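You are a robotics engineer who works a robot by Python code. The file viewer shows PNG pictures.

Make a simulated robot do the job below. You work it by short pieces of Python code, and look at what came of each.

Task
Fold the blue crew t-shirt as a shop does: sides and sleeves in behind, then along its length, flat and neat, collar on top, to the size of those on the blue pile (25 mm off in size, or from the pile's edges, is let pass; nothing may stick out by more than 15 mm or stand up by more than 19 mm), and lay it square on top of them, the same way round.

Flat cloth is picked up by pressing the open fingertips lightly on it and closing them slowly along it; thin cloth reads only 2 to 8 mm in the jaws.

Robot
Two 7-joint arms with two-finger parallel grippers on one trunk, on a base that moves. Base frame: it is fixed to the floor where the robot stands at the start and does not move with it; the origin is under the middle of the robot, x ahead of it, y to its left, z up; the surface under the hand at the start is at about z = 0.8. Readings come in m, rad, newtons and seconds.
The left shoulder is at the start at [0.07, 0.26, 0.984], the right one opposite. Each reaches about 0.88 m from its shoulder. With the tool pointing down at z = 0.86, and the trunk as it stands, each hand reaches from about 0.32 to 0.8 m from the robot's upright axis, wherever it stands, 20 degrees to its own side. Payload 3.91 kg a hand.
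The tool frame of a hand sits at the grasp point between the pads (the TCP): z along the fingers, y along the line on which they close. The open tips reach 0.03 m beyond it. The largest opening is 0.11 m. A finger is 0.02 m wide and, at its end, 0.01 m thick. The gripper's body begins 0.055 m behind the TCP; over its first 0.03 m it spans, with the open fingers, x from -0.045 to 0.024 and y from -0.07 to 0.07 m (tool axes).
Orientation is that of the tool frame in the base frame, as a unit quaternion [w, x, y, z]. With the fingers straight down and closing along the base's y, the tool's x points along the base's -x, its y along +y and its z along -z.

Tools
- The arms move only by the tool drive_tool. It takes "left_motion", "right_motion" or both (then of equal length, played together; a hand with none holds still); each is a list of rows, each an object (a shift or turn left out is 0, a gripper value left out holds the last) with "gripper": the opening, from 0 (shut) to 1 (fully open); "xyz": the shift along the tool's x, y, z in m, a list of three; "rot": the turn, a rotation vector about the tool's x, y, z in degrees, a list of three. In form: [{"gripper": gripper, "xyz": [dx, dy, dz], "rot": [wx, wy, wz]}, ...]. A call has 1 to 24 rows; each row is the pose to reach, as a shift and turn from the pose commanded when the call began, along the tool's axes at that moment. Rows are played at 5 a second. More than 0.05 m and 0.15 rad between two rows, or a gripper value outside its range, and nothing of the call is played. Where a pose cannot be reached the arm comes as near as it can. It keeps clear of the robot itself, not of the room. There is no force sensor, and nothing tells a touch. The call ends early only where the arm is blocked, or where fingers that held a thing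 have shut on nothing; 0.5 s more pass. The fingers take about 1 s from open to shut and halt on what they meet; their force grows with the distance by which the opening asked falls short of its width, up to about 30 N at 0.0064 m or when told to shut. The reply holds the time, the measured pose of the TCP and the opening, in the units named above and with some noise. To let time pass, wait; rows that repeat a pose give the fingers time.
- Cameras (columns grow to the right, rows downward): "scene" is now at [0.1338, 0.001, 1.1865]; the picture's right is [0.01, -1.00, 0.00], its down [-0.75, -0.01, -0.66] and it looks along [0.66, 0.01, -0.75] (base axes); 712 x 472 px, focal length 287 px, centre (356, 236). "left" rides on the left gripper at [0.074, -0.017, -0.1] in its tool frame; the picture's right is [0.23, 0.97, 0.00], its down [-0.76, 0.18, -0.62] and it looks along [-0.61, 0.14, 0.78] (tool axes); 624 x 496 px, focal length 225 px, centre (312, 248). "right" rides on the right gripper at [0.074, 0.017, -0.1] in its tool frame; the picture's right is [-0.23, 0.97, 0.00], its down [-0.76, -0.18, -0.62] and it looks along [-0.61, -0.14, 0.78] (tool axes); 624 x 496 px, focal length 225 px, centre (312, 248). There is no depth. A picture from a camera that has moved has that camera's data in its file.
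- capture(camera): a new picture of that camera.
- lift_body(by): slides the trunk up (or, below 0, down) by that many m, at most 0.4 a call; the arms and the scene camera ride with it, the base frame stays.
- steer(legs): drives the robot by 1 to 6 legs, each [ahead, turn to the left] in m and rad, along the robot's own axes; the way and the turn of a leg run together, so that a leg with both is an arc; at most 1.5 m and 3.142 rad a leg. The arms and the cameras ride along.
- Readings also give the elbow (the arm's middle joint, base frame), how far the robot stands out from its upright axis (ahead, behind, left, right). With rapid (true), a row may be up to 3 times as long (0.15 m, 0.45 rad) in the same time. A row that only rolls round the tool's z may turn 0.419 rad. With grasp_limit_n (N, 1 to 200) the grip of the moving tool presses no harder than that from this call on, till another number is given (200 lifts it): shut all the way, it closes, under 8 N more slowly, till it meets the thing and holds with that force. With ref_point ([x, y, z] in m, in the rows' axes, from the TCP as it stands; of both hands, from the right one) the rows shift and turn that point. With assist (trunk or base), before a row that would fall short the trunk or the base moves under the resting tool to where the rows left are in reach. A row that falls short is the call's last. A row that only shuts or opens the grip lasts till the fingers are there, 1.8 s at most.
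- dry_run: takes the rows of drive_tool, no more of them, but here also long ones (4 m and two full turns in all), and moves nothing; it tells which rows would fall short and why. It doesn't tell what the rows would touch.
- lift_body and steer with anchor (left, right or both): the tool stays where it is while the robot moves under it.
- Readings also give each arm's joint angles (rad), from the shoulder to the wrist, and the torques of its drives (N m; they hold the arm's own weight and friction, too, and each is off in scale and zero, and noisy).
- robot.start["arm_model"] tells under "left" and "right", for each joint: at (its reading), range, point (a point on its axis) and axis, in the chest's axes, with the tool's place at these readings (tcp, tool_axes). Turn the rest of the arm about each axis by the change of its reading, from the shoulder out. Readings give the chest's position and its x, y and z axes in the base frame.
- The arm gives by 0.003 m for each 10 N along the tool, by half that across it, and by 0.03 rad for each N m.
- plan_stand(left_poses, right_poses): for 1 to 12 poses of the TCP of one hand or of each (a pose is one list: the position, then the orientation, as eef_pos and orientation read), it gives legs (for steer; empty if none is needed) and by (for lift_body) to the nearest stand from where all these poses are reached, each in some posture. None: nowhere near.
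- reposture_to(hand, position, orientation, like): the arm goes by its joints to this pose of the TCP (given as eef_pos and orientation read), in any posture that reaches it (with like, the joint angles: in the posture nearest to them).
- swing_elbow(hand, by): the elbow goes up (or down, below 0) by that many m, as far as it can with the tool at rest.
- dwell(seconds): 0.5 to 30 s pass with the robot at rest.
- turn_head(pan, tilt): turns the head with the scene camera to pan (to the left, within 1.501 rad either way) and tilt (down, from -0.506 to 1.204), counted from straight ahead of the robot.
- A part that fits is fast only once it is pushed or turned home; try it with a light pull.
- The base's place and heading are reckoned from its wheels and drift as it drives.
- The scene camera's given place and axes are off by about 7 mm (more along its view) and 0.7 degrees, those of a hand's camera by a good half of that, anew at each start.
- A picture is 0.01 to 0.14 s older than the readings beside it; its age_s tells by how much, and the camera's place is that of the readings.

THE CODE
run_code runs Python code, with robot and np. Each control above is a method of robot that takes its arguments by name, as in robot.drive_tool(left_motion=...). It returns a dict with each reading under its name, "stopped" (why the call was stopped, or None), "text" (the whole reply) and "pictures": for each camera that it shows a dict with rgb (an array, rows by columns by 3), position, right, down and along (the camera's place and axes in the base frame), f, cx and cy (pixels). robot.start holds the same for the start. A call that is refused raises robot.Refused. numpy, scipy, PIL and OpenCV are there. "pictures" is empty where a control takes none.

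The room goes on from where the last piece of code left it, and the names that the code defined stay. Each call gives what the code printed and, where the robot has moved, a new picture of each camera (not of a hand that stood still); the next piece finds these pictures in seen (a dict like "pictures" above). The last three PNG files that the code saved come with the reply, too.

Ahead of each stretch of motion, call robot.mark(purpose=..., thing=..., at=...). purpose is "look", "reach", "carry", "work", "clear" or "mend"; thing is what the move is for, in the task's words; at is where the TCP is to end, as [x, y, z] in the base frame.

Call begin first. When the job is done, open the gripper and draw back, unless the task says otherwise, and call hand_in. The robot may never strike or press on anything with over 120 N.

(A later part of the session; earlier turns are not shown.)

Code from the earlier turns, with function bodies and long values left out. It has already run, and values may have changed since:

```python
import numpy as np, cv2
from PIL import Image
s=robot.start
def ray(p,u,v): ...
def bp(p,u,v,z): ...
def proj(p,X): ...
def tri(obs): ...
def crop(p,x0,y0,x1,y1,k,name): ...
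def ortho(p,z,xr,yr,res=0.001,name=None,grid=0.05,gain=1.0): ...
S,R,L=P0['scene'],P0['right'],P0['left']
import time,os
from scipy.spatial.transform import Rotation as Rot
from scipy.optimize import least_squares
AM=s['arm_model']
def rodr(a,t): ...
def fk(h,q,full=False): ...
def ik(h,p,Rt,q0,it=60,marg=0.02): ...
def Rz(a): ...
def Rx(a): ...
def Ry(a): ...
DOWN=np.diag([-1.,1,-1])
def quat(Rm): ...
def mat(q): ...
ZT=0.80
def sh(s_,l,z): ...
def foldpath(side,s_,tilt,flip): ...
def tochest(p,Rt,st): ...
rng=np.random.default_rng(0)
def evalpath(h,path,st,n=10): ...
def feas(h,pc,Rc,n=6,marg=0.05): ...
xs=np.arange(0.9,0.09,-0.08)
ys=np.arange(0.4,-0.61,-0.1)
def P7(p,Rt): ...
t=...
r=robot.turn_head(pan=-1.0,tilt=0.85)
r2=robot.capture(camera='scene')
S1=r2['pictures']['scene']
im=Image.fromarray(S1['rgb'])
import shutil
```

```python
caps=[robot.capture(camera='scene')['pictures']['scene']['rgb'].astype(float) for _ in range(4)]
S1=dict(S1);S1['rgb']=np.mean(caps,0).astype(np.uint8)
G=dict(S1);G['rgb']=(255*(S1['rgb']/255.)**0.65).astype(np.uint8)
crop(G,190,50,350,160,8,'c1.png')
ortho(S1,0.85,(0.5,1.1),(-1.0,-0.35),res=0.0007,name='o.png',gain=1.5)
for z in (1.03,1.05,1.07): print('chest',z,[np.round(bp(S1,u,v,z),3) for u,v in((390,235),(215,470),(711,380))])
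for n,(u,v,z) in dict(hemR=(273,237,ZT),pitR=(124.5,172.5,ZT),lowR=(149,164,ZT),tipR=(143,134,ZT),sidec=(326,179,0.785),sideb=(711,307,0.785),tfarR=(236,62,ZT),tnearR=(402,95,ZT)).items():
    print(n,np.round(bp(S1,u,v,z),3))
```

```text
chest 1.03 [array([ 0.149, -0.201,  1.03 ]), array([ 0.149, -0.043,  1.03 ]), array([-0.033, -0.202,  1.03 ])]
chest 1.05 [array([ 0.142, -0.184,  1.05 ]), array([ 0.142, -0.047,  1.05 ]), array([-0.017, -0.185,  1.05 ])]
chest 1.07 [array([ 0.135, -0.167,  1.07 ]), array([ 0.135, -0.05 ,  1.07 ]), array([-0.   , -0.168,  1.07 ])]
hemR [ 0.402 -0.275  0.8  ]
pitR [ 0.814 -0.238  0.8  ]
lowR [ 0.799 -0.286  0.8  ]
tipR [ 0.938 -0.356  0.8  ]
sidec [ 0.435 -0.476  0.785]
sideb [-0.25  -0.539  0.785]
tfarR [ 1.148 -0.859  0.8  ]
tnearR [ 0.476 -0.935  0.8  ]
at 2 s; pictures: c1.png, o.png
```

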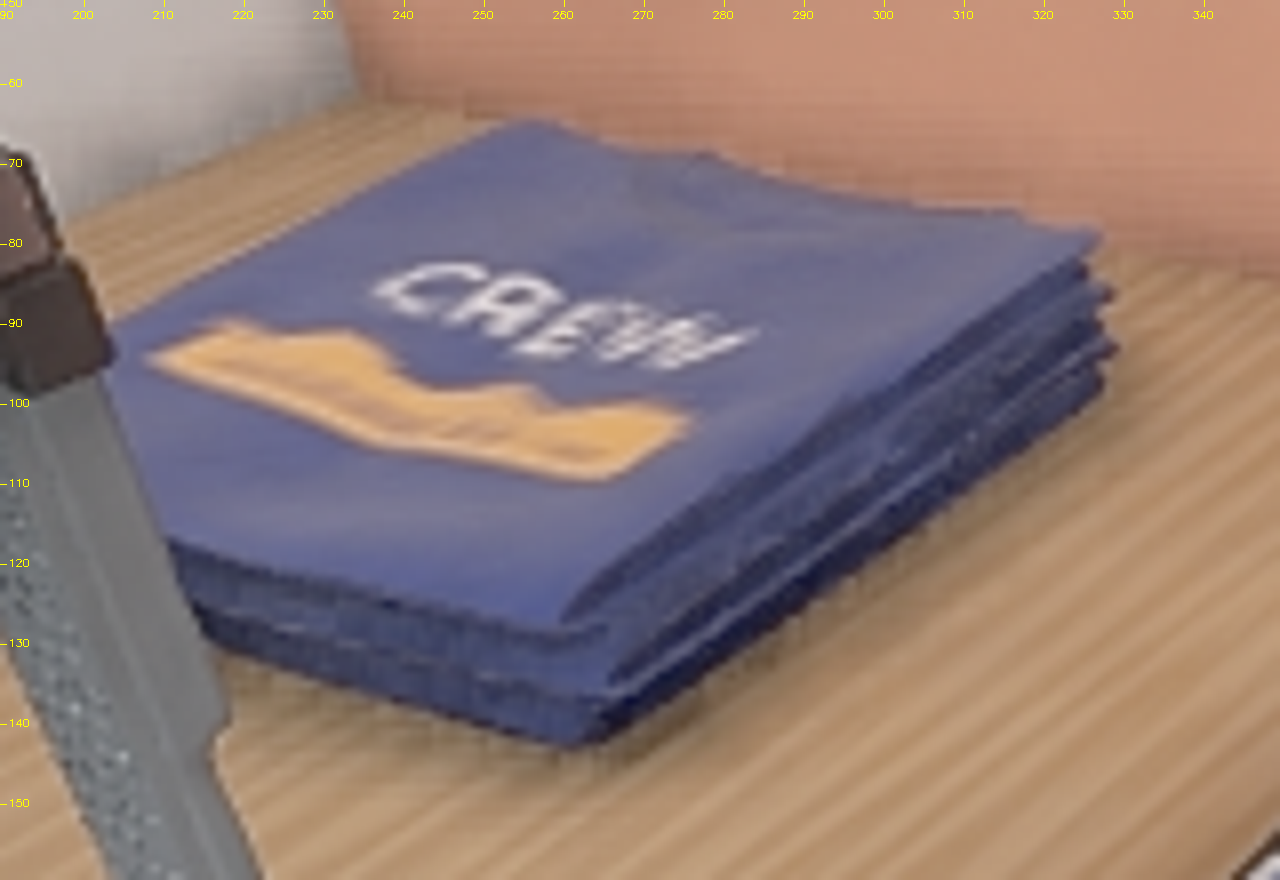

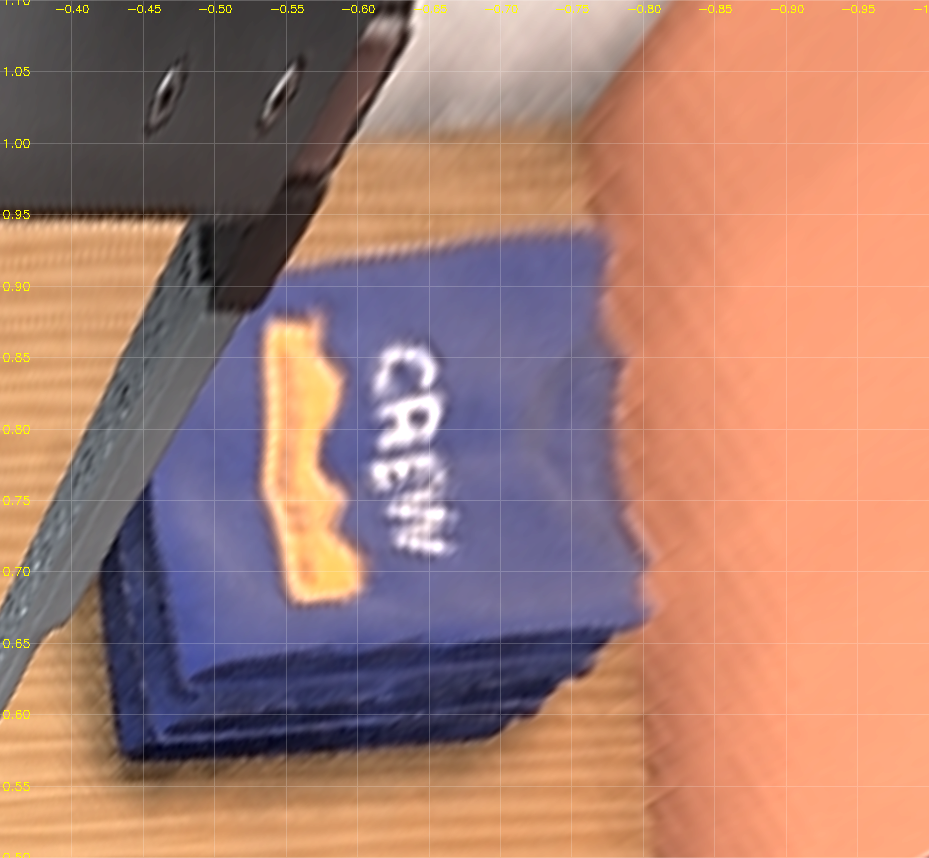

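```python
def tipmodel(p,Rm,w):
    out=[]
    for sy in (1,-1):
        out.append([p+Rm@np.array([sx*0.01,sy*(w/2+t),0.03]) for sx,t in ((1,0),(1,0.01),(-1,0.01),(-1,0))])
    return np.array(out)
def overlay(p,polys,box,k,name,gam=1.0):
    x0,y0,x1,y1=box
    a=np.array(Image.fromarray((255*(p['rgb'][y0:y1,x0:x1]/255.)**gam).astype(np.uint8)).resize(((x1-x0)*k,(y1-y0)*k),Image.BICUBIC))
    for pl in polys:
        uv=(proj(p,pl)-[x0,y0])*k
        cv2.polylines(a,[np.round(uv).astype(np.int32)],True,(255,0,0),1)
    st=10 if k>=6 else 20
    for x in range((x0+st-1)//st*st,x1,st):
        cv2.line(a,(int((x-x0)*k),0),(int((x-x0)*k),6),(255,255,0),1);cv2.putText(a,str(x),(int((x-x0)*k)-8,18),0,0.35,(255,255,0),1)
    for y in range((y0+st-1)//st*st,y1,st):
        cv2.line(a,(0,int((y-y0)*k)),(6,int((y-y0)*k)),(255,255,0),1);cv2.putText(a,str(y),(8,int((y-y0)*k)+6),0,0.35,(255,255,0),1)
    if name:Image.fromarray(a).save(name)
    return a
TR=tipmodel(np.array(s['right_eef_pos']),mat(s['right_orientation']),0.11);TL=tipmodel(np.array(s['left_eef_pos']),mat(s['left_orientation']),0.11)
a=overlay(S,TR,(425,165,605,210),7,None);b=overlay(S,TL,(80,45,260,90),7,None);c=overlay(S1,TR,(70,140,250,255),7,None)
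Image.fromarray(np.vstack([a,b,c])).save('c1.png')
a=overlay(R,TR,(190,160,440,260),5,None);b=overlay(L,TL,(190,160,440,260),5,None)
Image.fromarray(np.vstack([a,b])).save('c2.png')
```

```text
at 2 s; pictures: c1.png, c2.png
```

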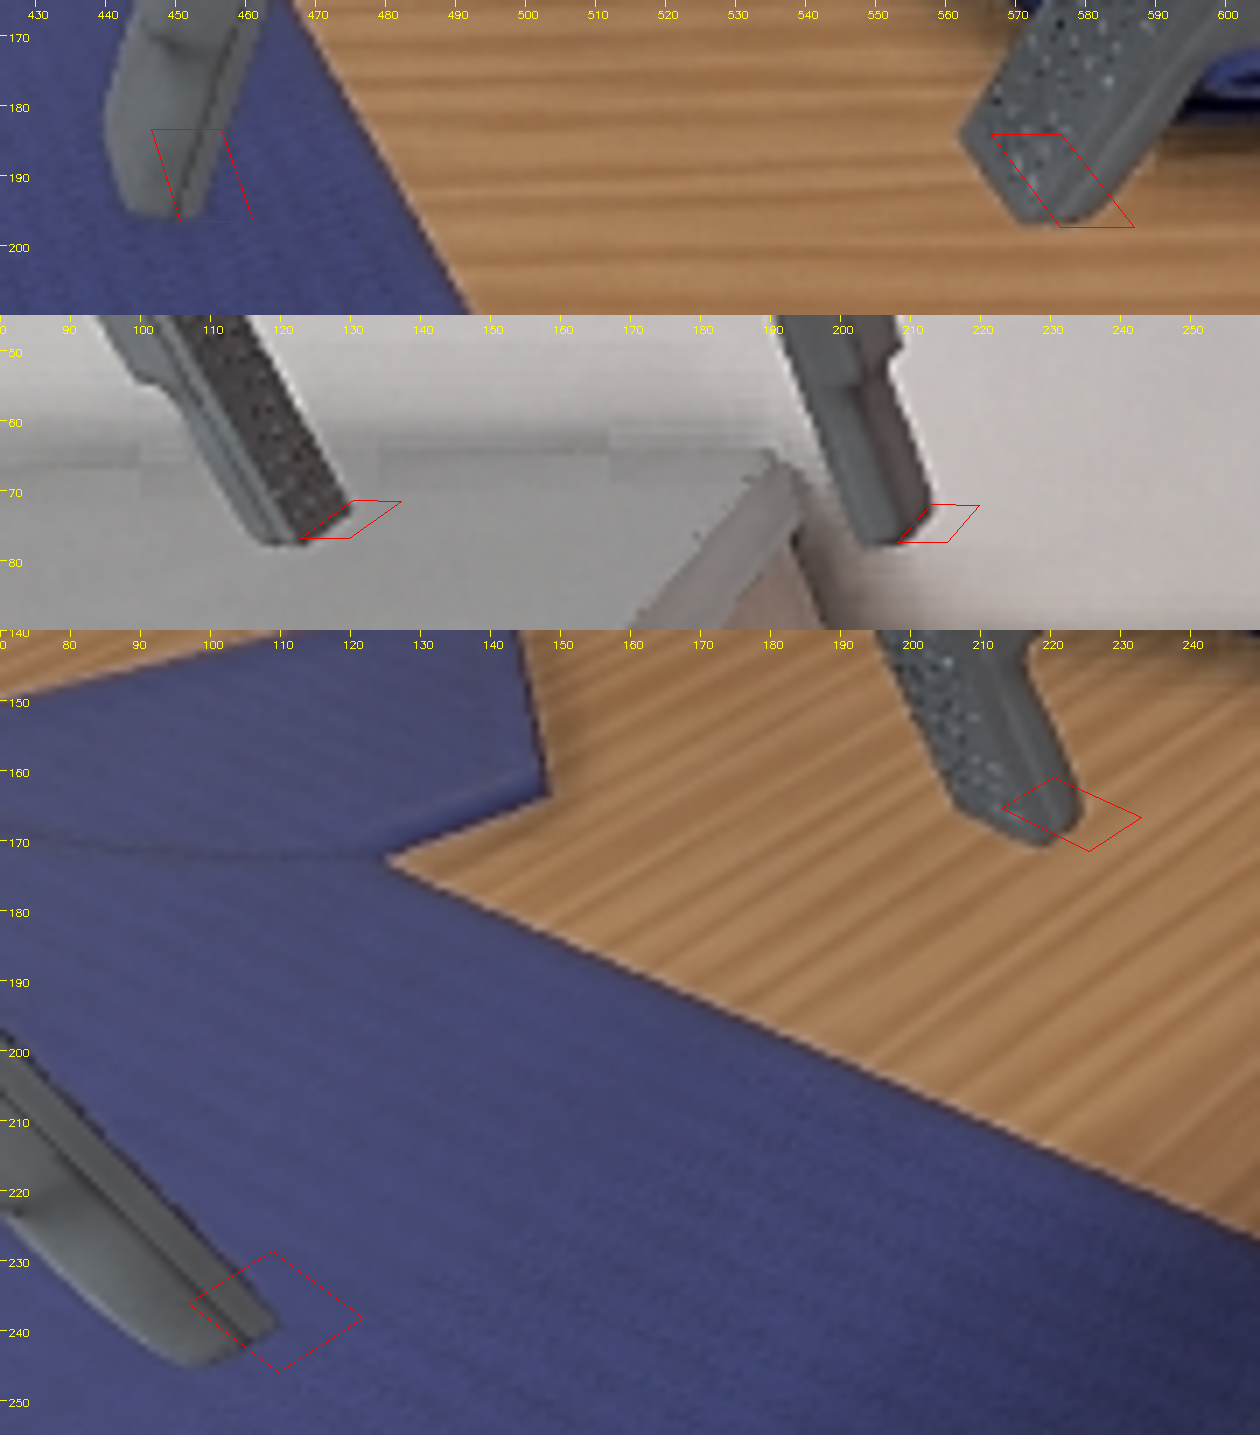

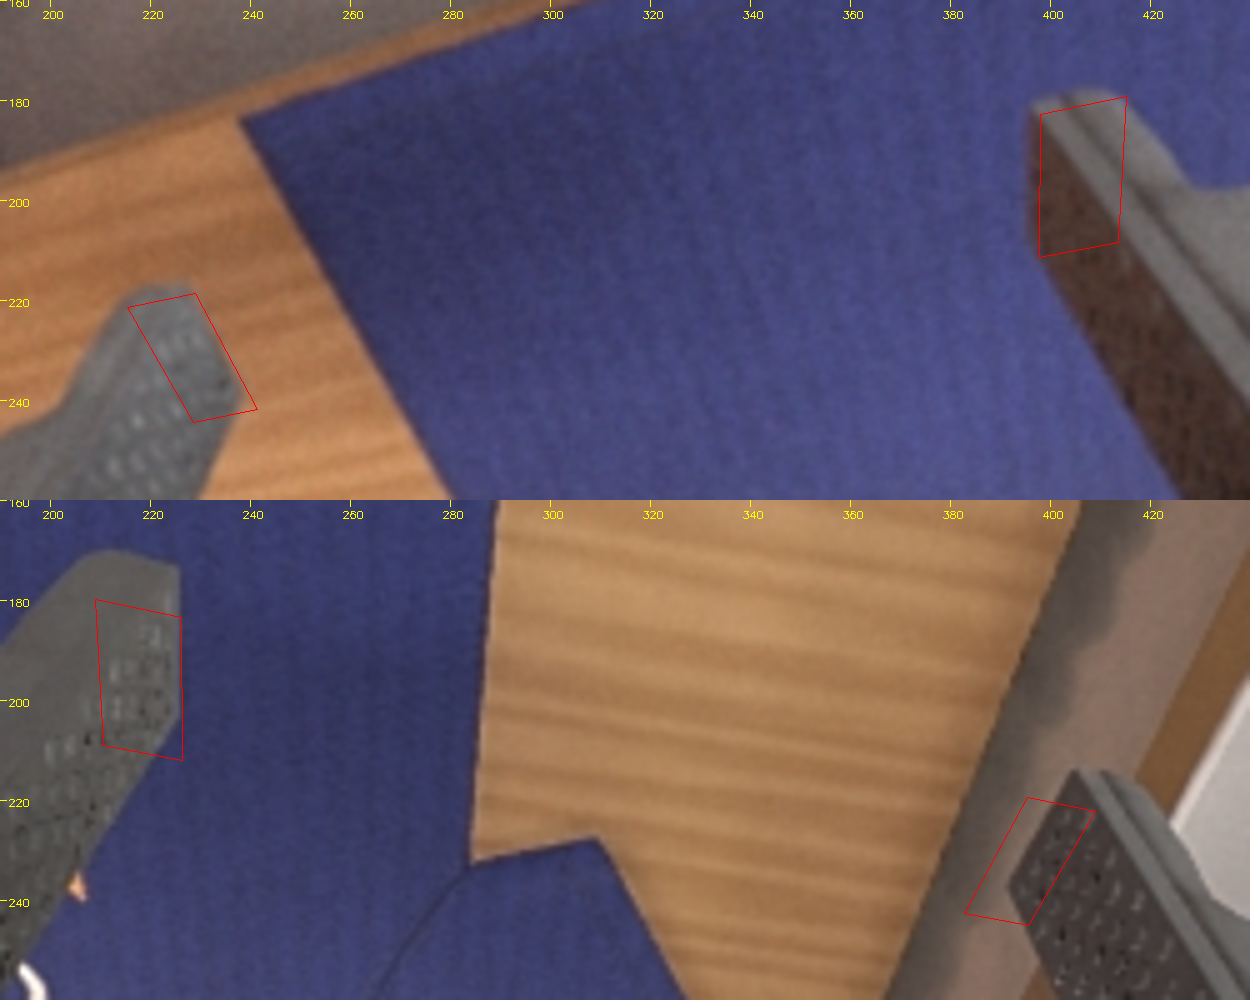

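```python
from scipy.ndimage import map_coordinates
def edgepts(p,a,b,n=12,w=4,lo=0.12,hi=0.88):
    img=p['rgb'].astype(float);f=img[...,2]-img[...,0]
    a=np.array(a,float);b=np.array(b,float);d=(b-a)/np.linalg.norm(b-a);nn=np.array([-d[1],d[0]])
    out=[]
    for t in np.linspace(lo,hi,n):
        c=a+(b-a)*t;ss=np.arange(-w,w+.01,0.1);P=c+ss[:,None]*nn
        v=np.mean([map_coordinates(f,[P[:,1]+k*d[1]-.5,P[:,0]+k*d[0]-.5],order=1) for k in(-1,0,1)],0)
        v0,v1=v[:8].mean(),v[-8:].mean()
        if abs(v0-v1)<40:continue
        fr=np.clip((v-v0)/(v1-v0),0,1);out.append(c+nn*(w-fr.mean()*2*w))
    return np.array(out)
# edges: (picture, key, pixel a, pixel b)
E=[('S','sideL',(210.5,297.5),(252,148)),('S','hem',(210.5,297.5),(529,274.5)),('S','sideR',(529,274.5),(468,166)),
   ('S','cuffL',(210,126.5),(231,152)),('S','topL',(210,126.5),(277,105.5)),('S','shL',(277,105.5),(318,97)),('S','shR',(376,95.5),(417,100)),('S','topR',(417,100),(452,107)),('S','undL',(231,152),(252,147.5)),
   ('S1','sideR',(273,237),(125,173)),('S1','cuffR',(148.5,163),(143,134)),('S1','undR',(125,173),(148.5,163.5)),('S1','topR',(143,134),(40,158)),('S1','hem',(273,237),(58,470)),
   ('R','hem',(238,184),(622,54)),('R','sideR',(238,184),(295,285)),('R','sideL',(622,54),(531,284)),('R','cuffL',(559,278),(579,305)),
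   ('L','sideL',(301,2),(284,232)),('L','cuffL',(309.5,227.5),(338,280)),('L','undL',(284,232.5),(309.5,227.5))]
PIC=dict(S=S,S1=S1,R=R,L=L)
EP=[(c,k,edgepts(PIC[c],a,b,w=3)) for c,k,a,b in E]
print([(c,k,len(e)) for c,k,e in EP])
a=overlay(S,[],(300,85,410,155),8,None);b=overlay(L,[],(70,190,225,275),5,None)
Image.fromarray(a).save('c1.png');Image.fromarray(b).save('c2.png')
Image.fromarray(overlay(S1,[],(0,180,110,260),8,None)).save('c3.png')
```

```text
[('S', 'sideL', 12), ('S', 'hem', 12), ('S', 'sideR', 12), ('S', 'cuffL', 12), ('S', 'topL', 12), ('S', 'shL', 12), ('S', 'shR', 12), ('S', 'topR', 12), ('S', 'undL', 12), ('S1', 'sideR', 12), ('S1', 'cuffR', 12), ('S1', 'undR', 12), ('S1', 'topR', 12), ('S1', 'hem', 12), ('R', 'hem', 12), ('R', 'sideR', 12), ('R', 'sideL', 12), ('R', 'cuffL', 12), ('L', 'sideL', 12), ('L', 'cuffL', 12), ('L', 'undL', 12)]
at 2 s; pictures: c1.png, c2.png, c3.png
```

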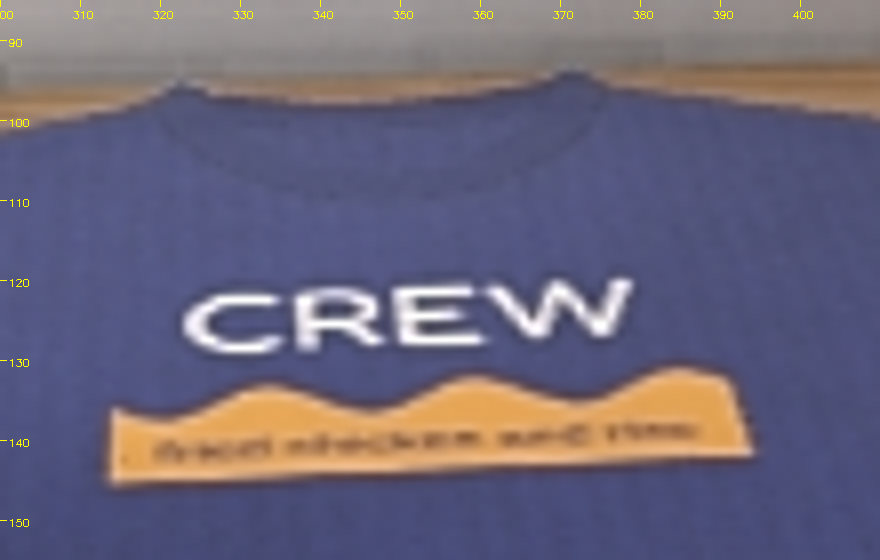

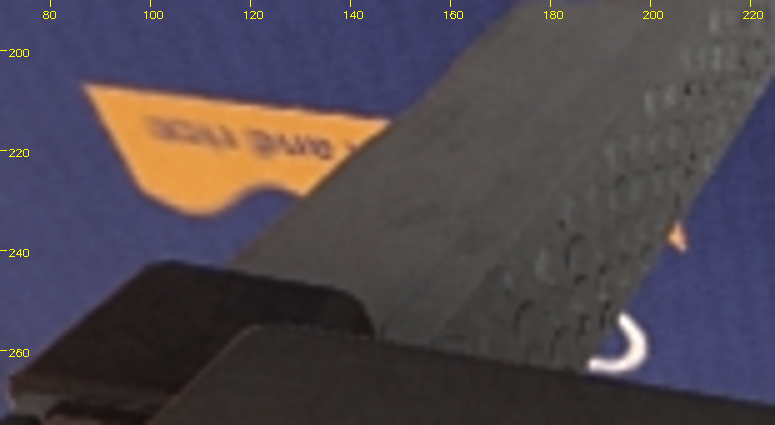

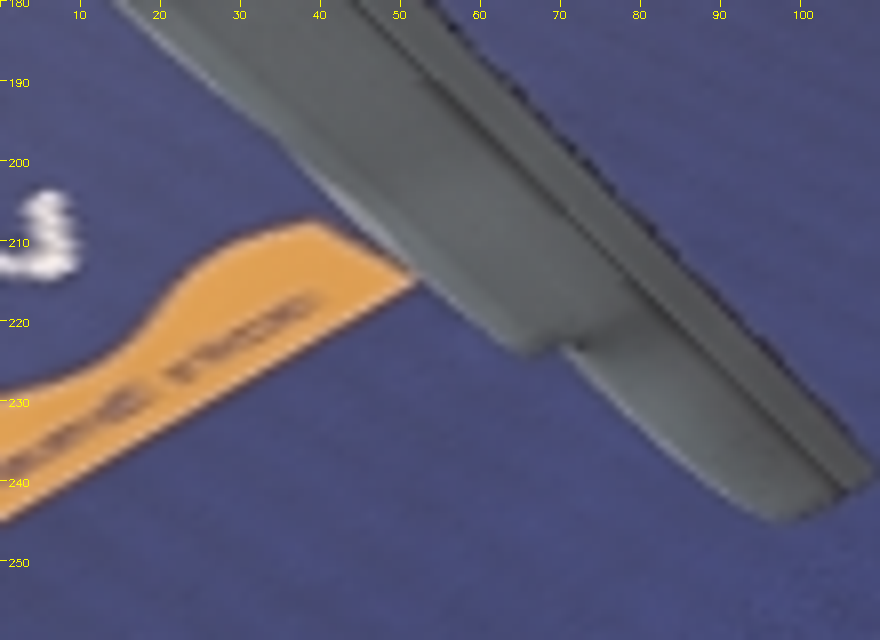

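```python
def corr(p,e):
    Rc=np.array([p['right'],p['down'],p['along']]).T
    q=dict(p);q['position']=np.array(p['position'])+Rc@e[:3]
    Rn=Rc@Rot.from_rotvec(e[3:6]).as_matrix()
    q['right'],q['down'],q['along']=Rn.T;return q
def shp(v,s_,l,dz=0):return np.array([v[0],v[1],v[3]+dz])+Rz(v[2])@np.array([s_,l,0])
names=['ox','oy','yaw','z','hw','pit_s','pit_l','low_s','low_l','tip_s','tip_l','sh_s','sh_l','nk_s','nk_l','pr_s','pr_l','col_s','col_l']
v0=np.array([0.372,-0.026,5,0.803,0.25,0.41,0.25,0.39,0.3,0.525,0.38,0.64,0.21,0.69,0.09,0.41,0.1,0.7,0.077])
def verts(v,sg):return dict(hem=shp(v,0,sg*v[4]),pit=shp(v,v[5],sg*v[6]),low=shp(v,v[7],sg*v[8]),tip=shp(v,v[9],sg*v[10]),sh=shp(v,v[11],sg*v[12]),nk=shp(v,v[13],sg*v[14]),pr=shp(v,v[15],sg*v[16]),col=shp(v,v[17],sg*v[18]))
ED=dict(side=('hem','pit'),und=('pit','low'),cuff=('low','tip'),top=('tip','sh'),sh=('sh','nk'))
FO=[('S',TR[0,0],(454,195.5)),('S',TR[1,0],(570.5,196.5)),('S',TR[1,3],(562,184.3)),('S',TL[0,0],(123.5,77.7)),('S',TL[0,3],(130.2,72.9)),
    ('S1',TR[1,3],(206.3,164.5)),('S1',TR[0,0],(110,239.3)),
    ('R',TR[0,0],(396,181)),('R',TR[0,3],(396,209)),('R',TR[1,0],(227,216.5)),('R',TR[1,3],(238,240)),
    ('L',TL[1,0],(225.7,173.5)),('L',TL[1,3],(226,203)),('L',TL[0,0],(404.5,214)),('L',TL[0,3],(391.5,237))]
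PO=[('S','pr',1,(313.5,145.7)),('S','pr',-1,(394.6,141.8)),('L','pr',-1,(86.5,206.7)),('S1','pr',-1,(52.7,215.2)),('S','col',1,(322.7,95.3)),('S','col',-1,(371.5,93.4)),('S','sh',1,(278,105.5)),('S','sh',-1,(417,100))]
def resid(x):
    v=x[:19];C=dict(S=corr(S,x[19:25]),S1=corr(S1,x[19:25]),R=corr(R,x[25:31]),L=corr(L,x[31:37]))
    V={1:verts(v,1),-1:verts(v,-1)};out=[]
    for c,k,e in EP:
        if k=='hem':A,B=V[1]['hem'],V[-1]['hem']
        else:
            sg=1 if k[-1]=='L' else -1;A,B=[V[sg][n] for n in ED[k[:-1]]]
        a,b=proj(C[c],A),proj(C[c],B);d=(b-a)/np.linalg.norm(b-a)
        out+=list(((e-a)@np.array([-d[1],d[0]]))/1.2)
    for c,X,uv in FO:out+=list((proj(C[c],X)-uv)/1.0)
    for c,k,sg,uv in PO:out+=list((proj(C[c],V[sg][k])-uv)/(2 if k=='sh' else 0.5))
    out+=list(x[19:25]/np.array([.005,.005,.008,.01,.01,.01]))+list(x[25:37]/np.tile([.003,.003,.004,.006,.006,.006],2))+[(v[14]-0.09)/0.001]
    return np.array(out)
sol=least_squares(resid,np.r_[v0,np.zeros(18)],x_scale='jac');x=sol.x
sd=np.sqrt(np.diag(np.linalg.inv(sol.jac.T@sol.jac)))
for n,a,b in zip(names,x,sd):print(n,round(a,4),round(b,4))
print(np.round(x[19:].reshape(3,6),4),np.sqrt(np.mean(sol.fun**2)))
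print(np.round(sol.fun[252:],1))
CE=dict(scene=x[19:25],right=x[25:31],left=x[31:37]);SV=x[:19].copy()
Sc,S1c,Rc_=corr(S,CE['scene']),corr(S1,CE['scene']),corr(R,CE['right'])
print('pile near-right top',tri([(S1c,327.5,79.5),(Rc_,76.5,339.5)]))
print('pile print corner',tri([(S1c,276.5,103.5),(Sc,645,149.5)]),tri([(S1c,265.5,110),(Sc,624,151.5)]))
for n,(c,u,v,z) in dict(nl=(S1c,262,143.5,x[3]),nr=(S1c,328,99.5,x[3]),nrR=(Rc_,94,320,x[3]),fl=(Sc,531.5,123,x[3]),nlS=(Sc,593,181.5,x[3])).items():print(n,np.round(bp(c,u,v,z),3))
```

```text
ox 0.3715 0.0009
oy -0.0318 0.0005
yaw 5.2264 0.0997
z 0.8004 0.0014
hw 0.2474 0.0009
pit_s 0.4148 0.0024
pit_l 0.249 0.0012
low_s 0.3959 0.0021
low_l 0.297 0.0015
tip_s 0.5325 0.0035
tip_l 0.3828 0.0023
sh_s 0.6406 0.0041
sh_l 0.2098 0.0039
nk_s 0.6802 0.0052
nk_l 0.09 0.001
pr_s 0.4105 0.0018
pr_l 0.101 0.0007
col_s 0.7017 0.0044
col_l 0.0771 0.0012
[[ 0.0071  0.      0.0028  0.0009 -0.0003  0.0025]
 [ 0.0005  0.0013 -0.0008 -0.0019  0.0043  0.0021]
 [-0.0032  0.0026  0.0081 -0.0048  0.0028 -0.0073]] 0.341115620985359
[ 0.8  0.7  0.7  0.2 -0.6 -0.9 -0.3 -1.   0.5 -1.6 -1.3  1.   0.7 -0.2
 -0.7 -0.5 -0.6  0.2  0.4  0.1  1.9 -0.1  0.4 -0.8  0.   0.9  0.2 -0.8
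 -0.9  1.  -0.1 -0.2 -0.3  0.3  0.2  0.3  0.6  0.2 -0.1 -0.1 -0.1  0.2
  0.   0.  -0.   0.2  1.4  0.   0.3  0.1 -0.   0.2  0.2  0.4 -0.2 -0.3
  0.7  0.3 -1.1  0.9  2.  -0.8  0.5 -1.2  0. ]
pile near-right top (array([ 0.65097438, -0.79655996,  0.85248062]), [array([-0. ,  0.4]), array([-0.5,  0.5])])
pile print corner (array([ 0.66654905, -0.5955478 ,  0.85598397]), [array([-0.2, -0.6]), array([-0.4,  0.7])]) (array([ 0.66547238, -0.55456443,  0.85362828]), [array([0. , 0.1]), array([ 0.1, -0.1])])
nl [ 0.636 -0.495  0.8  ]
nr [ 0.646 -0.786  0.8  ]
nrR [ 0.649 -0.79   0.8  ]
fl [ 0.889 -0.476  0.8  ]
nlS [ 0.634 -0.507  0.8  ]
at 2 s; pictures: none, as the robot has not moved
```

```python
G=dict(S1c);G['rgb']=(255*(S1['rgb']/255.)**0.7).astype(np.uint8)
a=ortho(G,0.854,(0.55,1.0),(-0.9,-0.4),res=0.0007,name='o.png',grid=0.025)
G=dict(Sc);G['rgb']=(255*(S['rgb']/255.)**0.7).astype(np.uint8)
a=ortho(G,0.854,(0.55,1.0),(-0.9,-0.4),res=0.0007,name='o2.png',grid=0.025)
a=ortho(G,0.802,(0.55,1.0),(-0.9,-0.4),res=0.0007,name='o3.png',grid=0.025)
```

```text
at 2 s; pictures: o.png, o2.png, o3.png
```

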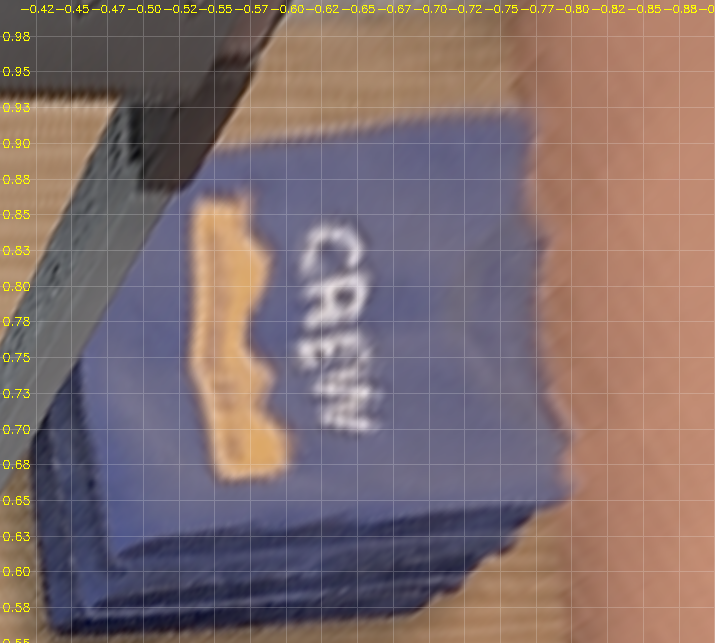

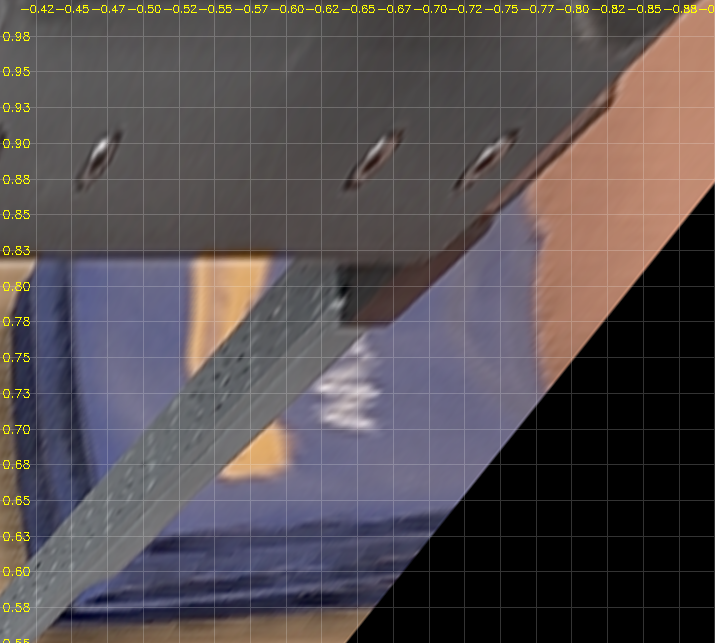

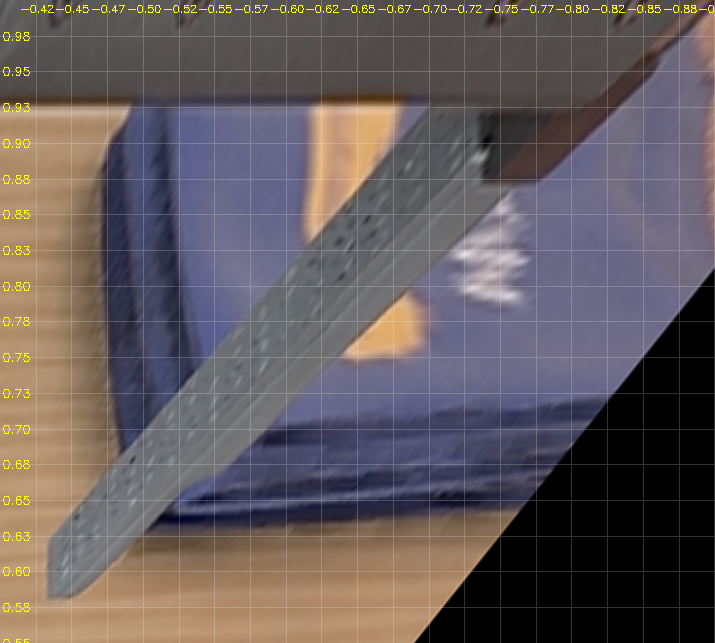

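```python
def brod(a,t):
    K=np.array([[0,-a[2],a[1]],[a[2],0,-a[0]],[-a[1],a[0],0]]);return np.eye(3)+np.sin(t)[:,None,None]*K+(1-np.cos(t))[:,None,None]*(K@K)
def bfk(h,Q):
    m=AM[h];N=len(Q);Rm=np.tile(np.eye(3),(N,1,1));t=np.zeros((N,3));pts=[];ax=[]
    for i in range(7):
        pts.append(Rm@m['P'][i]+t);ax.append(Rm@m['A'][i])
        Ri=brod(m['A'][i],Q[:,i]-m['at'][i]);ti=m['P'][i]-Ri@m['P'][i]
        t=np.einsum('nij,nj->ni',Rm,ti)+t;Rm=Rm@Ri
    return Rm@np.array(m['tcp'])+t,Rm@np.array(m['tool_axes']).T,np.stack(pts,1),np.stack(ax,1)
def bik(h,p,Rt,Q,it=30,marg=0.03,center=0.0):
    m=AM[h];lo=m['lo']+marg;hi=m['hi']-marg;Q=np.clip(Q,lo,hi);mid=(lo+hi)/2
    for k in range(it+1):
        pc,Rc,pts,ax=bfk(h,Q)
        e=np.c_[p-pc,0.3*Rot.from_matrix(Rt@Rc.transpose(0,2,1)).as_rotvec()]
        if k==it:break
        J=np.concatenate([np.cross(ax,pc[:,None]-pts),0.3*ax],2).transpose(0,2,1)
        z=center*(k<it-4)*(0.15*(np.exp(-(Q-lo)/0.2)-np.exp(-(hi-Q)/0.2)))
        fr=np.ones_like(Q)
        for _ in range(2):
            Jf=J*fr[:,None];A=Jf@Jf.transpose(0,2,1)+2e-4*np.eye(6)
            zf=z*fr
            dq=zf+np.einsum('nij,ni->nj',Jf,np.linalg.solve(A,(e-np.einsum('nij,nj->ni',Jf,zf))[...,None])[...,0])
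            fr[((Q<=lo+1e-9)&(dq<0))|((Q>=hi-1e-9)&(dq>0))]=0
        dq*=np.minimum(1,0.4/(np.abs(dq).max(1)+1e-9))[:,None];Q=np.clip(Q+dq,lo,hi)
    return Q,np.linalg.norm(e,axis=1)
def spheres(h,Q):
    p,Rm,pts,ax=bfk(h,Q);C=[];r=[]
    for a,b,n,rad in((1,3,5,0.06),(3,4,4,0.05),(4,5,2,0.05),(5,6,2,0.05)):
        for t in np.linspace(0,1,n):C.append(pts[:,a]*(1-t)+pts[:,b]*t);r.append(rad)
    sg=-1 if h=='left' else 1
    for v,rad in(((-0.01,0.04,-0.085),0.04),((-0.01,-0.04,-0.085),0.04),((0.08,0.017*sg,-0.115),0.035),((0,0,-0.02),0.025)):
        C.append(p+Rm@np.array(v));r.append(rad)
    return np.stack(C,1),np.array(r)
def chestclear(C,r):
    d=np.abs(C[:,2:]-np.array([0,0,-0.06]))-np.array([0.142,0.185,0.125])
    d1=np.linalg.norm(np.maximum(d,0),axis=2)+np.minimum(d.max(2),0)-r[2:]
    d2=np.linalg.norm(C[:,2:]-np.array([0.05,0,0.2]),axis=2)-0.12-r[2:]
    return np.minimum(d1,d2).min(1)
YAW=5.23;O=np.array([0.3715,-0.0318,0])
def tool(pitch,roll,flip,yaw=0):return Rz(YAW+yaw)@Rx(roll)@Ry(-pitch)@DOWN@Rz(180*flip)
def pose_tip(s_,l,ztip,pitch,roll,flip):
    Rt=tool(pitch,roll,flip);return sh(s_,l,ztip)-0.03*Rt[:,2],Rt
def solvepath(h,path,st,N=60,Q0=None):
    m=AM[h];Q=rng.uniform(m['lo'],m['hi'],(N,7)) if Q0 is None else np.atleast_2d(Q0);out=[];ok=np.ones(len(Q),bool)
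    for i,(p,Rt) in enumerate(path):
        pc,Rc=tochest(p,Rt,st);Q,e=bik(h,pc,Rc,Q,it=40 if i==0 else 12,center=1.0)
        ok=e<1.5e-3;Q=Q[ok];out=[o[ok] for o in out]+[Q]
        if not ok.any():return None,i
        if i==0:
            _,u=np.unique(np.round(Q/0.3),axis=0,return_index=True);Q=Q[u];out=[Q]
    out=np.stack(out,1);n,T,_=out.shape
    marg=np.minimum(out-m['lo'],m['hi']-out).min((1,2));jump=np.abs(np.diff(out,axis=1)).max((1,2)) if T>1 else np.zeros(n)
    C,r=spheres(h,out.reshape(-1,7));cl=chestclear(C,r).reshape(n,T).min(1)
    zl=(C[:,:11,2]-r[:11]).min(1).reshape(n,T).min(1)+0.9842+st[3]
    sc=np.minimum(marg,0.3)+np.minimum(cl,0.05)*6-0.3*jump+np.minimum(zl-0.9,0)*5
    b=np.argmax(sc);return out[b],dict(sc=round(sc[b],2),marg=round(marg[b],2),jump=round(jump[b],2),cl=round(cl[b],3),zl=round(zl[b],2))
def interp(keys,step=0.06):
    out=[keys[0]]
    for a,b in zip(keys[:-1],keys[1:]):
        a=np.array(a,float);b=np.array(b,float);n=max(1,int(np.ceil(np.linalg.norm((b-a)[:3])/step)))
        out+=[a+(b-a)*k/n for k in range(1,n+1)]
    return out
def mk(keys,flip):return [pose_tip(*k,flip) for k in interp(keys)]
# right fold first, shirt shifted right by D ; roll>0 puts the wrist to -y
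def folds(s_,pitch,flip,D,rl=15):
    f1=[(s_,-0.138,0.80,pitch,0),(s_,0.11-D+0.02,1.045,pitch,0),(s_,-0.138-D+0.02,0.815,pitch,rl)]
    f2=[(s_,0.138-D,0.80,pitch,0),(s_,-0.10-D,1.045,pitch,0),(s_,0.138-D-0.02,0.815,pitch,-rl)]
    return mk(f1,flip),mk(f2,flip)
print(tool(0,20,0)[:,2])
t=time.time()
for st in [(0.15,0.14,-55,0.15),(0.15,0.14,-55,0.25),(0.18,0.1,-60,0.15),(0.2,0.08,-70,0.15),(0.15,0.1,-45,0.15)]:
    print(st)
    for D in (0.15,):
        for pitch in (15,30):print('  far',pitch,[solvepath('left',f,st)[1] for f in folds(0.63,pitch,0,D)])
        for fl in (0,1):print('  near',fl,[solvepath('right',f,st)[1] for f in folds(0.03,0,fl,D)])
print(time.time()-t)
```

```text
[-0.03117651  0.34059625 -0.93969262]
(0.15, 0.14, -55, 0.15)
  far 15 [8, 5]
  far 30 [10, 6]
  near 0 [{'sc': np.float64(0.29), 'marg': np.float64(0.18), 'jump': np.float64(0.18), 'cl': np.float64(0.027), 'zl': np.float64(0.97)}, 11]
  near 1 [{'sc': np.float64(0.29), 'marg': np.float64(0.18), 'jump': np.float64(0.18), 'cl': np.float64(0.026), 'zl': np.float64(0.97)}, 11]
(0.15, 0.14, -55, 0.25)
  far 15 [5, 5]
  far 30 [10, {'sc': np.float64(0.32), 'marg': np.float64(0.23), 'jump': np.float64(0.48), 'cl': np.float64(0.105), 'zl': np.float64(0.89)}]
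  near 0 [{'sc': np.float64(0.17), 'marg': np.float64(0.1), 'jump': np.float64(0.23), 'cl': np.float64(0.023), 'zl': np.float64(0.97)}, 11]
  near 1 [{'sc': np.float64(0.16), 'marg': np.float64(0.1), 'jump': np.float64(0.23), 'cl': np.float64(0.021), 'zl': np.float64(0.97)}, 11]
(0.18, 0.1, -60, 0.15)
  far 15 [10, 6]
  far 30 [{'sc': np.float64(0.34), 'marg': np.float64(0.18), 'jump': np.float64(0.49), 'cl': np.float64(0.074), 'zl': np.float64(0.94)}, {'sc': np.float64(0.52), 'marg': np.float64(0.35), 'jump': np.float64(0.27), 'cl': np.float64(0.074), 'zl': np.float64(0.94)}]
  near 0 [{'sc': np.float64(0.1), 'marg': np.float64(0.09), 'jump': np.float64(0.18), 'cl': np.float64(0.01), 'zl': np.float64(0.97)}, 0]
  near 1 [{'sc': np.float64(0.09), 'marg': np.float64(0.09), 'jump': np.float64(0.18), 'cl': np.float64(0.01), 'zl': np.float64(0.97)}, 0]
(0.2, 0.08, -70, 0.15)
  far 15 [{'sc': np.float64(0.45), 'marg': np.float64(0.26), 'jump': np.float64(0.38), 'cl': np.float64(0.104), 'zl': np.float64(0.96)}, {'sc': np.float64(0.53), 'marg': np.float64(0.39), 'jump': np.float64(0.24), 'cl': np.float64(0.104), 'zl': np.float64(0.96)}]
  far 30 [{'sc': np.float64(0.52), 'marg': np.float64(0.38), 'jump': np.float64(0.27), 'cl': np.float64(0.087), 'zl': np.float64(0.94)}, {'sc': np.float64(0.54), 'marg': np.float64(0.44), 'jump': np.float64(0.19), 'cl': np.float64(0.081), 'zl': np.float64(0.94)}]
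  near 0 [0, 0]
  near 1 [0, 0]
(0.15, 0.1, -45, 0.15)
  far 15 [4, 5]
  far 30 [10, 6]
  near 0 [{'sc': np.float64(0.13), 'marg': np.float64(0.03), 'jump': np.float64(0.26), 'cl': np.float64(0.03), 'zl': np.float64(0.97)}, 0]
  near 1 [{'sc': np.float64(0.38), 'marg': np.float64(0.24), 'jump': np.float64(0.18), 'cl': np.float64(0.032), 'zl': np.float64(0.97)}, 12]
2.6800308227539062
at 2 s; pictures: none, as the robot has not moved
```

```python
LEG=np.array([0.367,0.36]);LEG2=np.array([0.355,-0.486])
def f1path(s_,pitch,flip,D,rh,rl=15,h=1.045):return mk([(s_,-0.138,0.80,pitch,0),(s_,0.13-D,h,pitch,rh),(s_,-0.118-D,0.815,pitch,rl)],flip)
def f2path(s_,pitch,flip,D,rh,rl=10,h=1.045):return mk([(s_,0.138-D,0.80,pitch,0),(s_,-0.10-D,h,pitch,rh),(s_,0.118-D,0.815,pitch,-rl)],flip)
def sc(r):return r[1]['sc'] if r[0] is not None else -1
t=time.time();RES=[]
while time.time()-t<100:
    st=(rng.uniform(0.08,0.22),rng.uniform(0.0,0.2),rng.uniform(-75,-40),rng.uniform(0.05,0.35))
    if np.linalg.norm(LEG-st[:2])<0.295:continue
    D=rng.choice([0.16,0.2,0.23]);pf=rng.choice([15,25]);pn=rng.choice([0,-15]);fl=rng.choice([0,1])
    a=sc(solvepath('right',f2path(0.035,pn,fl,D,0),st,30))
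    if a<0:continue
    b=sc(solvepath('left',f2path(0.625,pf,0,D,-25),st,30))
    if b<0:continue
    c=sc(solvepath('left',f1path(0.625,pf,0,D,0,5),st,30));d=sc(solvepath('right',f1path(0.035,pn,fl,D,15),st,30))
    RES.append((min(a,b),a,b,c,d,*np.round(st,2),D,pf,pn,fl))
RES.sort(reverse=True)
np.set_printoptions(linewidth=200,suppress=True,precision=3)
print('min near2 far2 far1 near1 bx by hd lift D pf pn fl');print(np.array(RES[:30]));print(len(RES))
print(np.array([r for r in RES if r[3]>0 and r[4]>0][:20]))
```

```text
min near2 far2 far1 near1 bx by hd lift D pf pn fl
[[  0.3    0.3    0.54  -1.     0.47   0.18   0.13 -48.48   0.24   0.2   25.     0.     0.  ]
 [  0.3    0.3    0.52  -1.     0.48   0.17   0.14 -47.92   0.21   0.2   25.     0.     0.  ]
 [  0.28   0.28   0.49  -1.     0.5    0.18   0.13 -53.97   0.22   0.23  15.     0.     0.  ]
 [  0.27   0.27   0.55  -1.     0.35   0.19   0.08 -44.37   0.3    0.23  25.     0.     0.  ]
 [  0.26   0.26   0.55  -1.     0.53   0.19   0.09 -46.62   0.28   0.23  25.     0.     1.  ]
 [  0.25   0.25   0.55  -1.     0.37   0.22   0.09 -40.67   0.31   0.2   15.     0.     1.  ]
 [  0.23   0.23   0.52  -1.     0.41   0.19   0.12 -48.04   0.27   0.23  25.   -15.     1.  ]
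 [  0.23   0.23   0.44  -1.     0.55   0.18   0.11 -44.93   0.21   0.2   25.     0.     1.  ]
 [  0.23   0.23   0.4   -1.     0.42   0.19   0.1  -48.29   0.2    0.23  15.     0.     0.  ]
 [  0.23   0.23   0.32  -1.     0.48   0.18   0.11 -42.4    0.29   0.2   25.   -15.     0.  ]
 [  0.22   0.22   0.48  -1.     0.38   0.2    0.1  -41.14   0.32   0.2   15.   -15.     0.  ]
 [  0.21   0.21   0.56  -1.     0.37   0.2    0.07 -47.76   0.33   0.23  15.     0.     0.  ]
 [  0.21   0.21   0.53  -1.     0.52   0.21   0.09 -40.66   0.22   0.2   15.   -15.     1.  ]
 [  0.21   0.21   0.48  -1.     0.47   0.2    0.06 -42.9    0.2    0.23  15.     0.     1.  ]
 [  0.21   0.21   0.4   -1.     0.54   0.19   0.1  -44.94   0.2    0.2   25.     0.     1.  ]
 [  0.21   0.21   0.36  -1.     0.44   0.16   0.11 -53.74   0.21   0.23  15.     0.     0.  ]
 [  0.2    0.2    0.56  -1.     0.44   0.19   0.1  -54.74   0.3    0.23  15.     0.     1.  ]
 [  0.2    0.2    0.53  -1.     0.54   0.18   0.12 -43.05   0.27   0.16  15.     0.     1.  ]
 [  0.2    0.2    0.25  -1.     0.47   0.19   0.11 -45.42   0.18   0.2   15.   -15.     0.  ]
 [  0.19   0.19   0.56  -1.     0.47   0.17   0.11 -49.52   0.3    0.2   25.     0.     0.  ]
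 [  0.19   0.19   0.56  -1.     0.37   0.22   0.11 -50.37   0.29   0.23  25.   -15.     1.  ]
 [  0.19   0.19   0.51  -1.     0.5    0.2    0.11 -55.53   0.14   0.23  25.     0.     0.  ]
 [  0.19   0.19   0.37  -1.     0.35   0.18   0.11 -49.43   0.18   0.23  25.   -15.     1.  ]
 [  0.18   0.18   0.56  -1.     0.48   0.17   0.12 -51.21   0.33   0.2   25.     0.     0.  ]
 [  0.18   0.18   0.56  -1.     0.38   0.2    0.07 -50.02   0.27   0.23  25.     0.     0.  ]
 [  0.18   0.18   0.56  -1.     0.32   0.21   0.05 -42.71   0.29   0.23  25.   -15.     0.  ]
 [  0.18   0.18   0.55  -1.     0.42   0.16   0.07 -48.56   0.25   0.23  25.     0.     0.  ]
 [  0.18   0.18   0.55  -1.     0.41   0.19   0.1  -57.18   0.24   0.23  25.     0.     0.  ]
 [  0.18   0.18   0.51  -1.     0.43   0.17   0.07 -50.02   0.19   0.23  25.     0.     0.  ]
 [  0.18   0.18   0.22  -1.     0.55   0.14   0.14 -47.4    0.19   0.16  25.     0.     1.  ]]
43
[]
at 2 s; pictures: none, as the robot has not moved
```

```python
ST=dict(r)
def cur(h):return np.array(ST[h+'_eef_pos']),mat(ST[h+'_orientation'])
def rows_from(p0,R0,poses,grips=None):
    out=[]
    for i,(p,Rt) in enumerate(poses):
        row={'xyz':[float(v) for v in R0.T@(np.asarray(p)-p0)],'rot':[float(v) for v in Rot.from_matrix(R0.T@Rt).as_rotvec(degrees=True)]}
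        if grips is not None and grips[i] is not None:row['gripper']=float(grips[i])
        out.append(row)
    return out
p0,R0=cur('right')
Rt=Ry(50)@DOWN
print(Rt[:,2])
for z in (0.95,0.6):
    poses=[(np.array([0.35,-0.05,z]),Rt)]+[(np.array([x,-0.05,z]),Rt) for x in np.arange(0.28,0.0,-0.015)]
    d=robot.dry_run(right_motion=rows_from(p0,R0,poses))
    print(z,{k:v for k,v in d.items() if k not in('pictures',)})
```

```text
[-0.766  0.    -0.643]
0.95 {'stopped': None, 'text': "right hand would fall short: row 10, 11, 12, 13, 14, 15, 16, 17, 18, 19, 20 (row 10: the arm would meet the robot's body; short by 0.007 m and 0.0 rad; the last pose is in reach with the trunk moved by -0.35 m; with assist the robot looks for a place from which the rows are in reach)", 'right hand would fall short': "row 10, 11, 12, 13, 14, 15, 16, 17, 18, 19, 20 (row 10: the arm would meet the robot's body; short by 0.007 m and 0.0 rad; the last pose is in reach with the trunk moved by -0.35 m; with assist the robot looks for a place from which the rows are in reach)"}
0.6 {'stopped': None, 'text': 'every row is in reach', 'every row is in reach': ''}
at 2 s; pictures: scene
```

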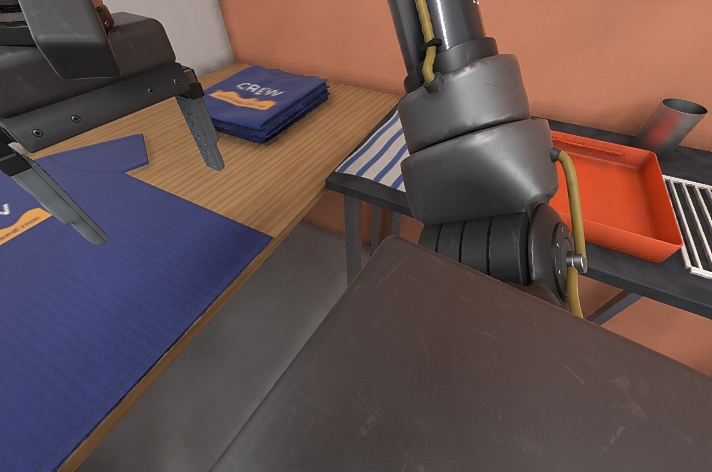

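```python
def probe(pts,Rt,pre):
    poses=[(np.array(p,float),Rt) for p in pre+pts]
    d=robot.dry_run(right_motion=rows_from(p0,R0,poses));return d['text'][:400]
Rt=Ry(75)@DOWN
for z in (0.9,0.86,0.82,0.78,0.74):
    pts=[(x,-0.05,z) for x in np.arange(0.2,-0.1,-0.02)]
    print(z,probe(pts,Rt,[(0.35,-0.05,z)]))
Rt=Ry(50)@DOWN
for y in (0.0,-0.08,-0.14):
    pts=[(x,y,0.55) for x in np.arange(0.1,-0.2,-0.015)]
    print(y,probe(pts,Rt,[(0.35,-0.05,0.6)]))
```

```text
0.9 right hand would fall short: row 4, 5, 6, 7, 8, 9, 10, 11, 12, 13, 14, 15, 16, 17 (row 4: the arm would meet the robot's body; short by 0.009 m and 0.0 rad; no clear posture reaches the last pose from here; it does with the base -0.1 m ahead and 0.0 to the left and the trunk moved by 0.3; with assist the robot looks for a place from which the rows are in reach)
0.86 right hand would fall short: row 4, 5, 6, 7, 8, 9, 10, 11, 12, 13, 14, 15, 16, 17 (row 4: the arm would meet the robot's body; short by 0.009 m and 0.0 rad; no clear posture reaches the last pose from here; it does with the base -0.1 m ahead and 0.0 to the left and the trunk moved by 0.3; with assist the robot looks for a place from which the rows are in reach)
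0.82 right hand would fall short: row 4, 5, 6, 7, 8, 9, 10, 11, 12, 13, 14, 15, 16, 17 (row 4: the arm would meet the robot's body; short by 0.009 m and 0.0 rad; no clear posture reaches the last pose from here; it does with the base -0.1 m ahead and 0.0 to the left and the trunk moved by 0.15; with assist the robot looks for a place from which the rows are in reach)
0.78 right hand would fall short: row 7, 8, 9, 10, 11, 12, 13, 14, 15, 16, 17 (row 7: the arm would meet the robot's body; short by 0.011 m and 0.0 rad; no clear posture reaches the last pose from here; it does with the base -0.1 m ahead and 0.0 to the left and the trunk moved by 0.15; with assist the robot looks for a place from which the rows are in reach)
0.74 right hand would fall short: row 9, 10, 11, 12, 13, 14, 15, 16, 17 (row 9: the arm would meet the robot's body; short by 0.008 m and 0.0 rad; no clear posture reaches the last pose from here; it does with the base -0.1 m ahead and 0.0 to the left and the trunk moved by 0.15; with assist the robot looks for a place from which the rows are in reach)
0.0 right hand would fall short: row 11, 12, 13, 14, 15, 16, 17, 18, 19, 20, 21, 22 (row 11: the arm would meet the robot's body; short by 0.008 m and 0.0 rad; no clear posture reaches the last pose from here; it does with the base -0.2 m ahead and 0.0 to the left; with assist the robot looks for a place from which the rows are in reach)
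-0.08 right hand would fall short: row 11, 12, 13, 14, 15, 16, 17, 18, 19, 20, 21, 22 (row 11: the arm would meet the robot's body; short by 0.008 m and 0.0 rad; no clear posture reaches the last pose from here; it does with the base 0.2 m ahead and 0.0 to the left; with assist the robot looks for a place from which the rows are in reach)
-0.14 right hand would fall short: row 11, 12, 13, 14, 15, 16, 17, 18, 19, 20, 21, 22 (row 11: the arm would meet the robot's body; short by 0.008 m and 0.0 rad; no clear posture reaches the last pose from here; it does with the base 0.2 m ahead and 0.0 to the left; with assist the robot looks for a place from which the rows are in reach)
at 2 s; pictures: scene
```

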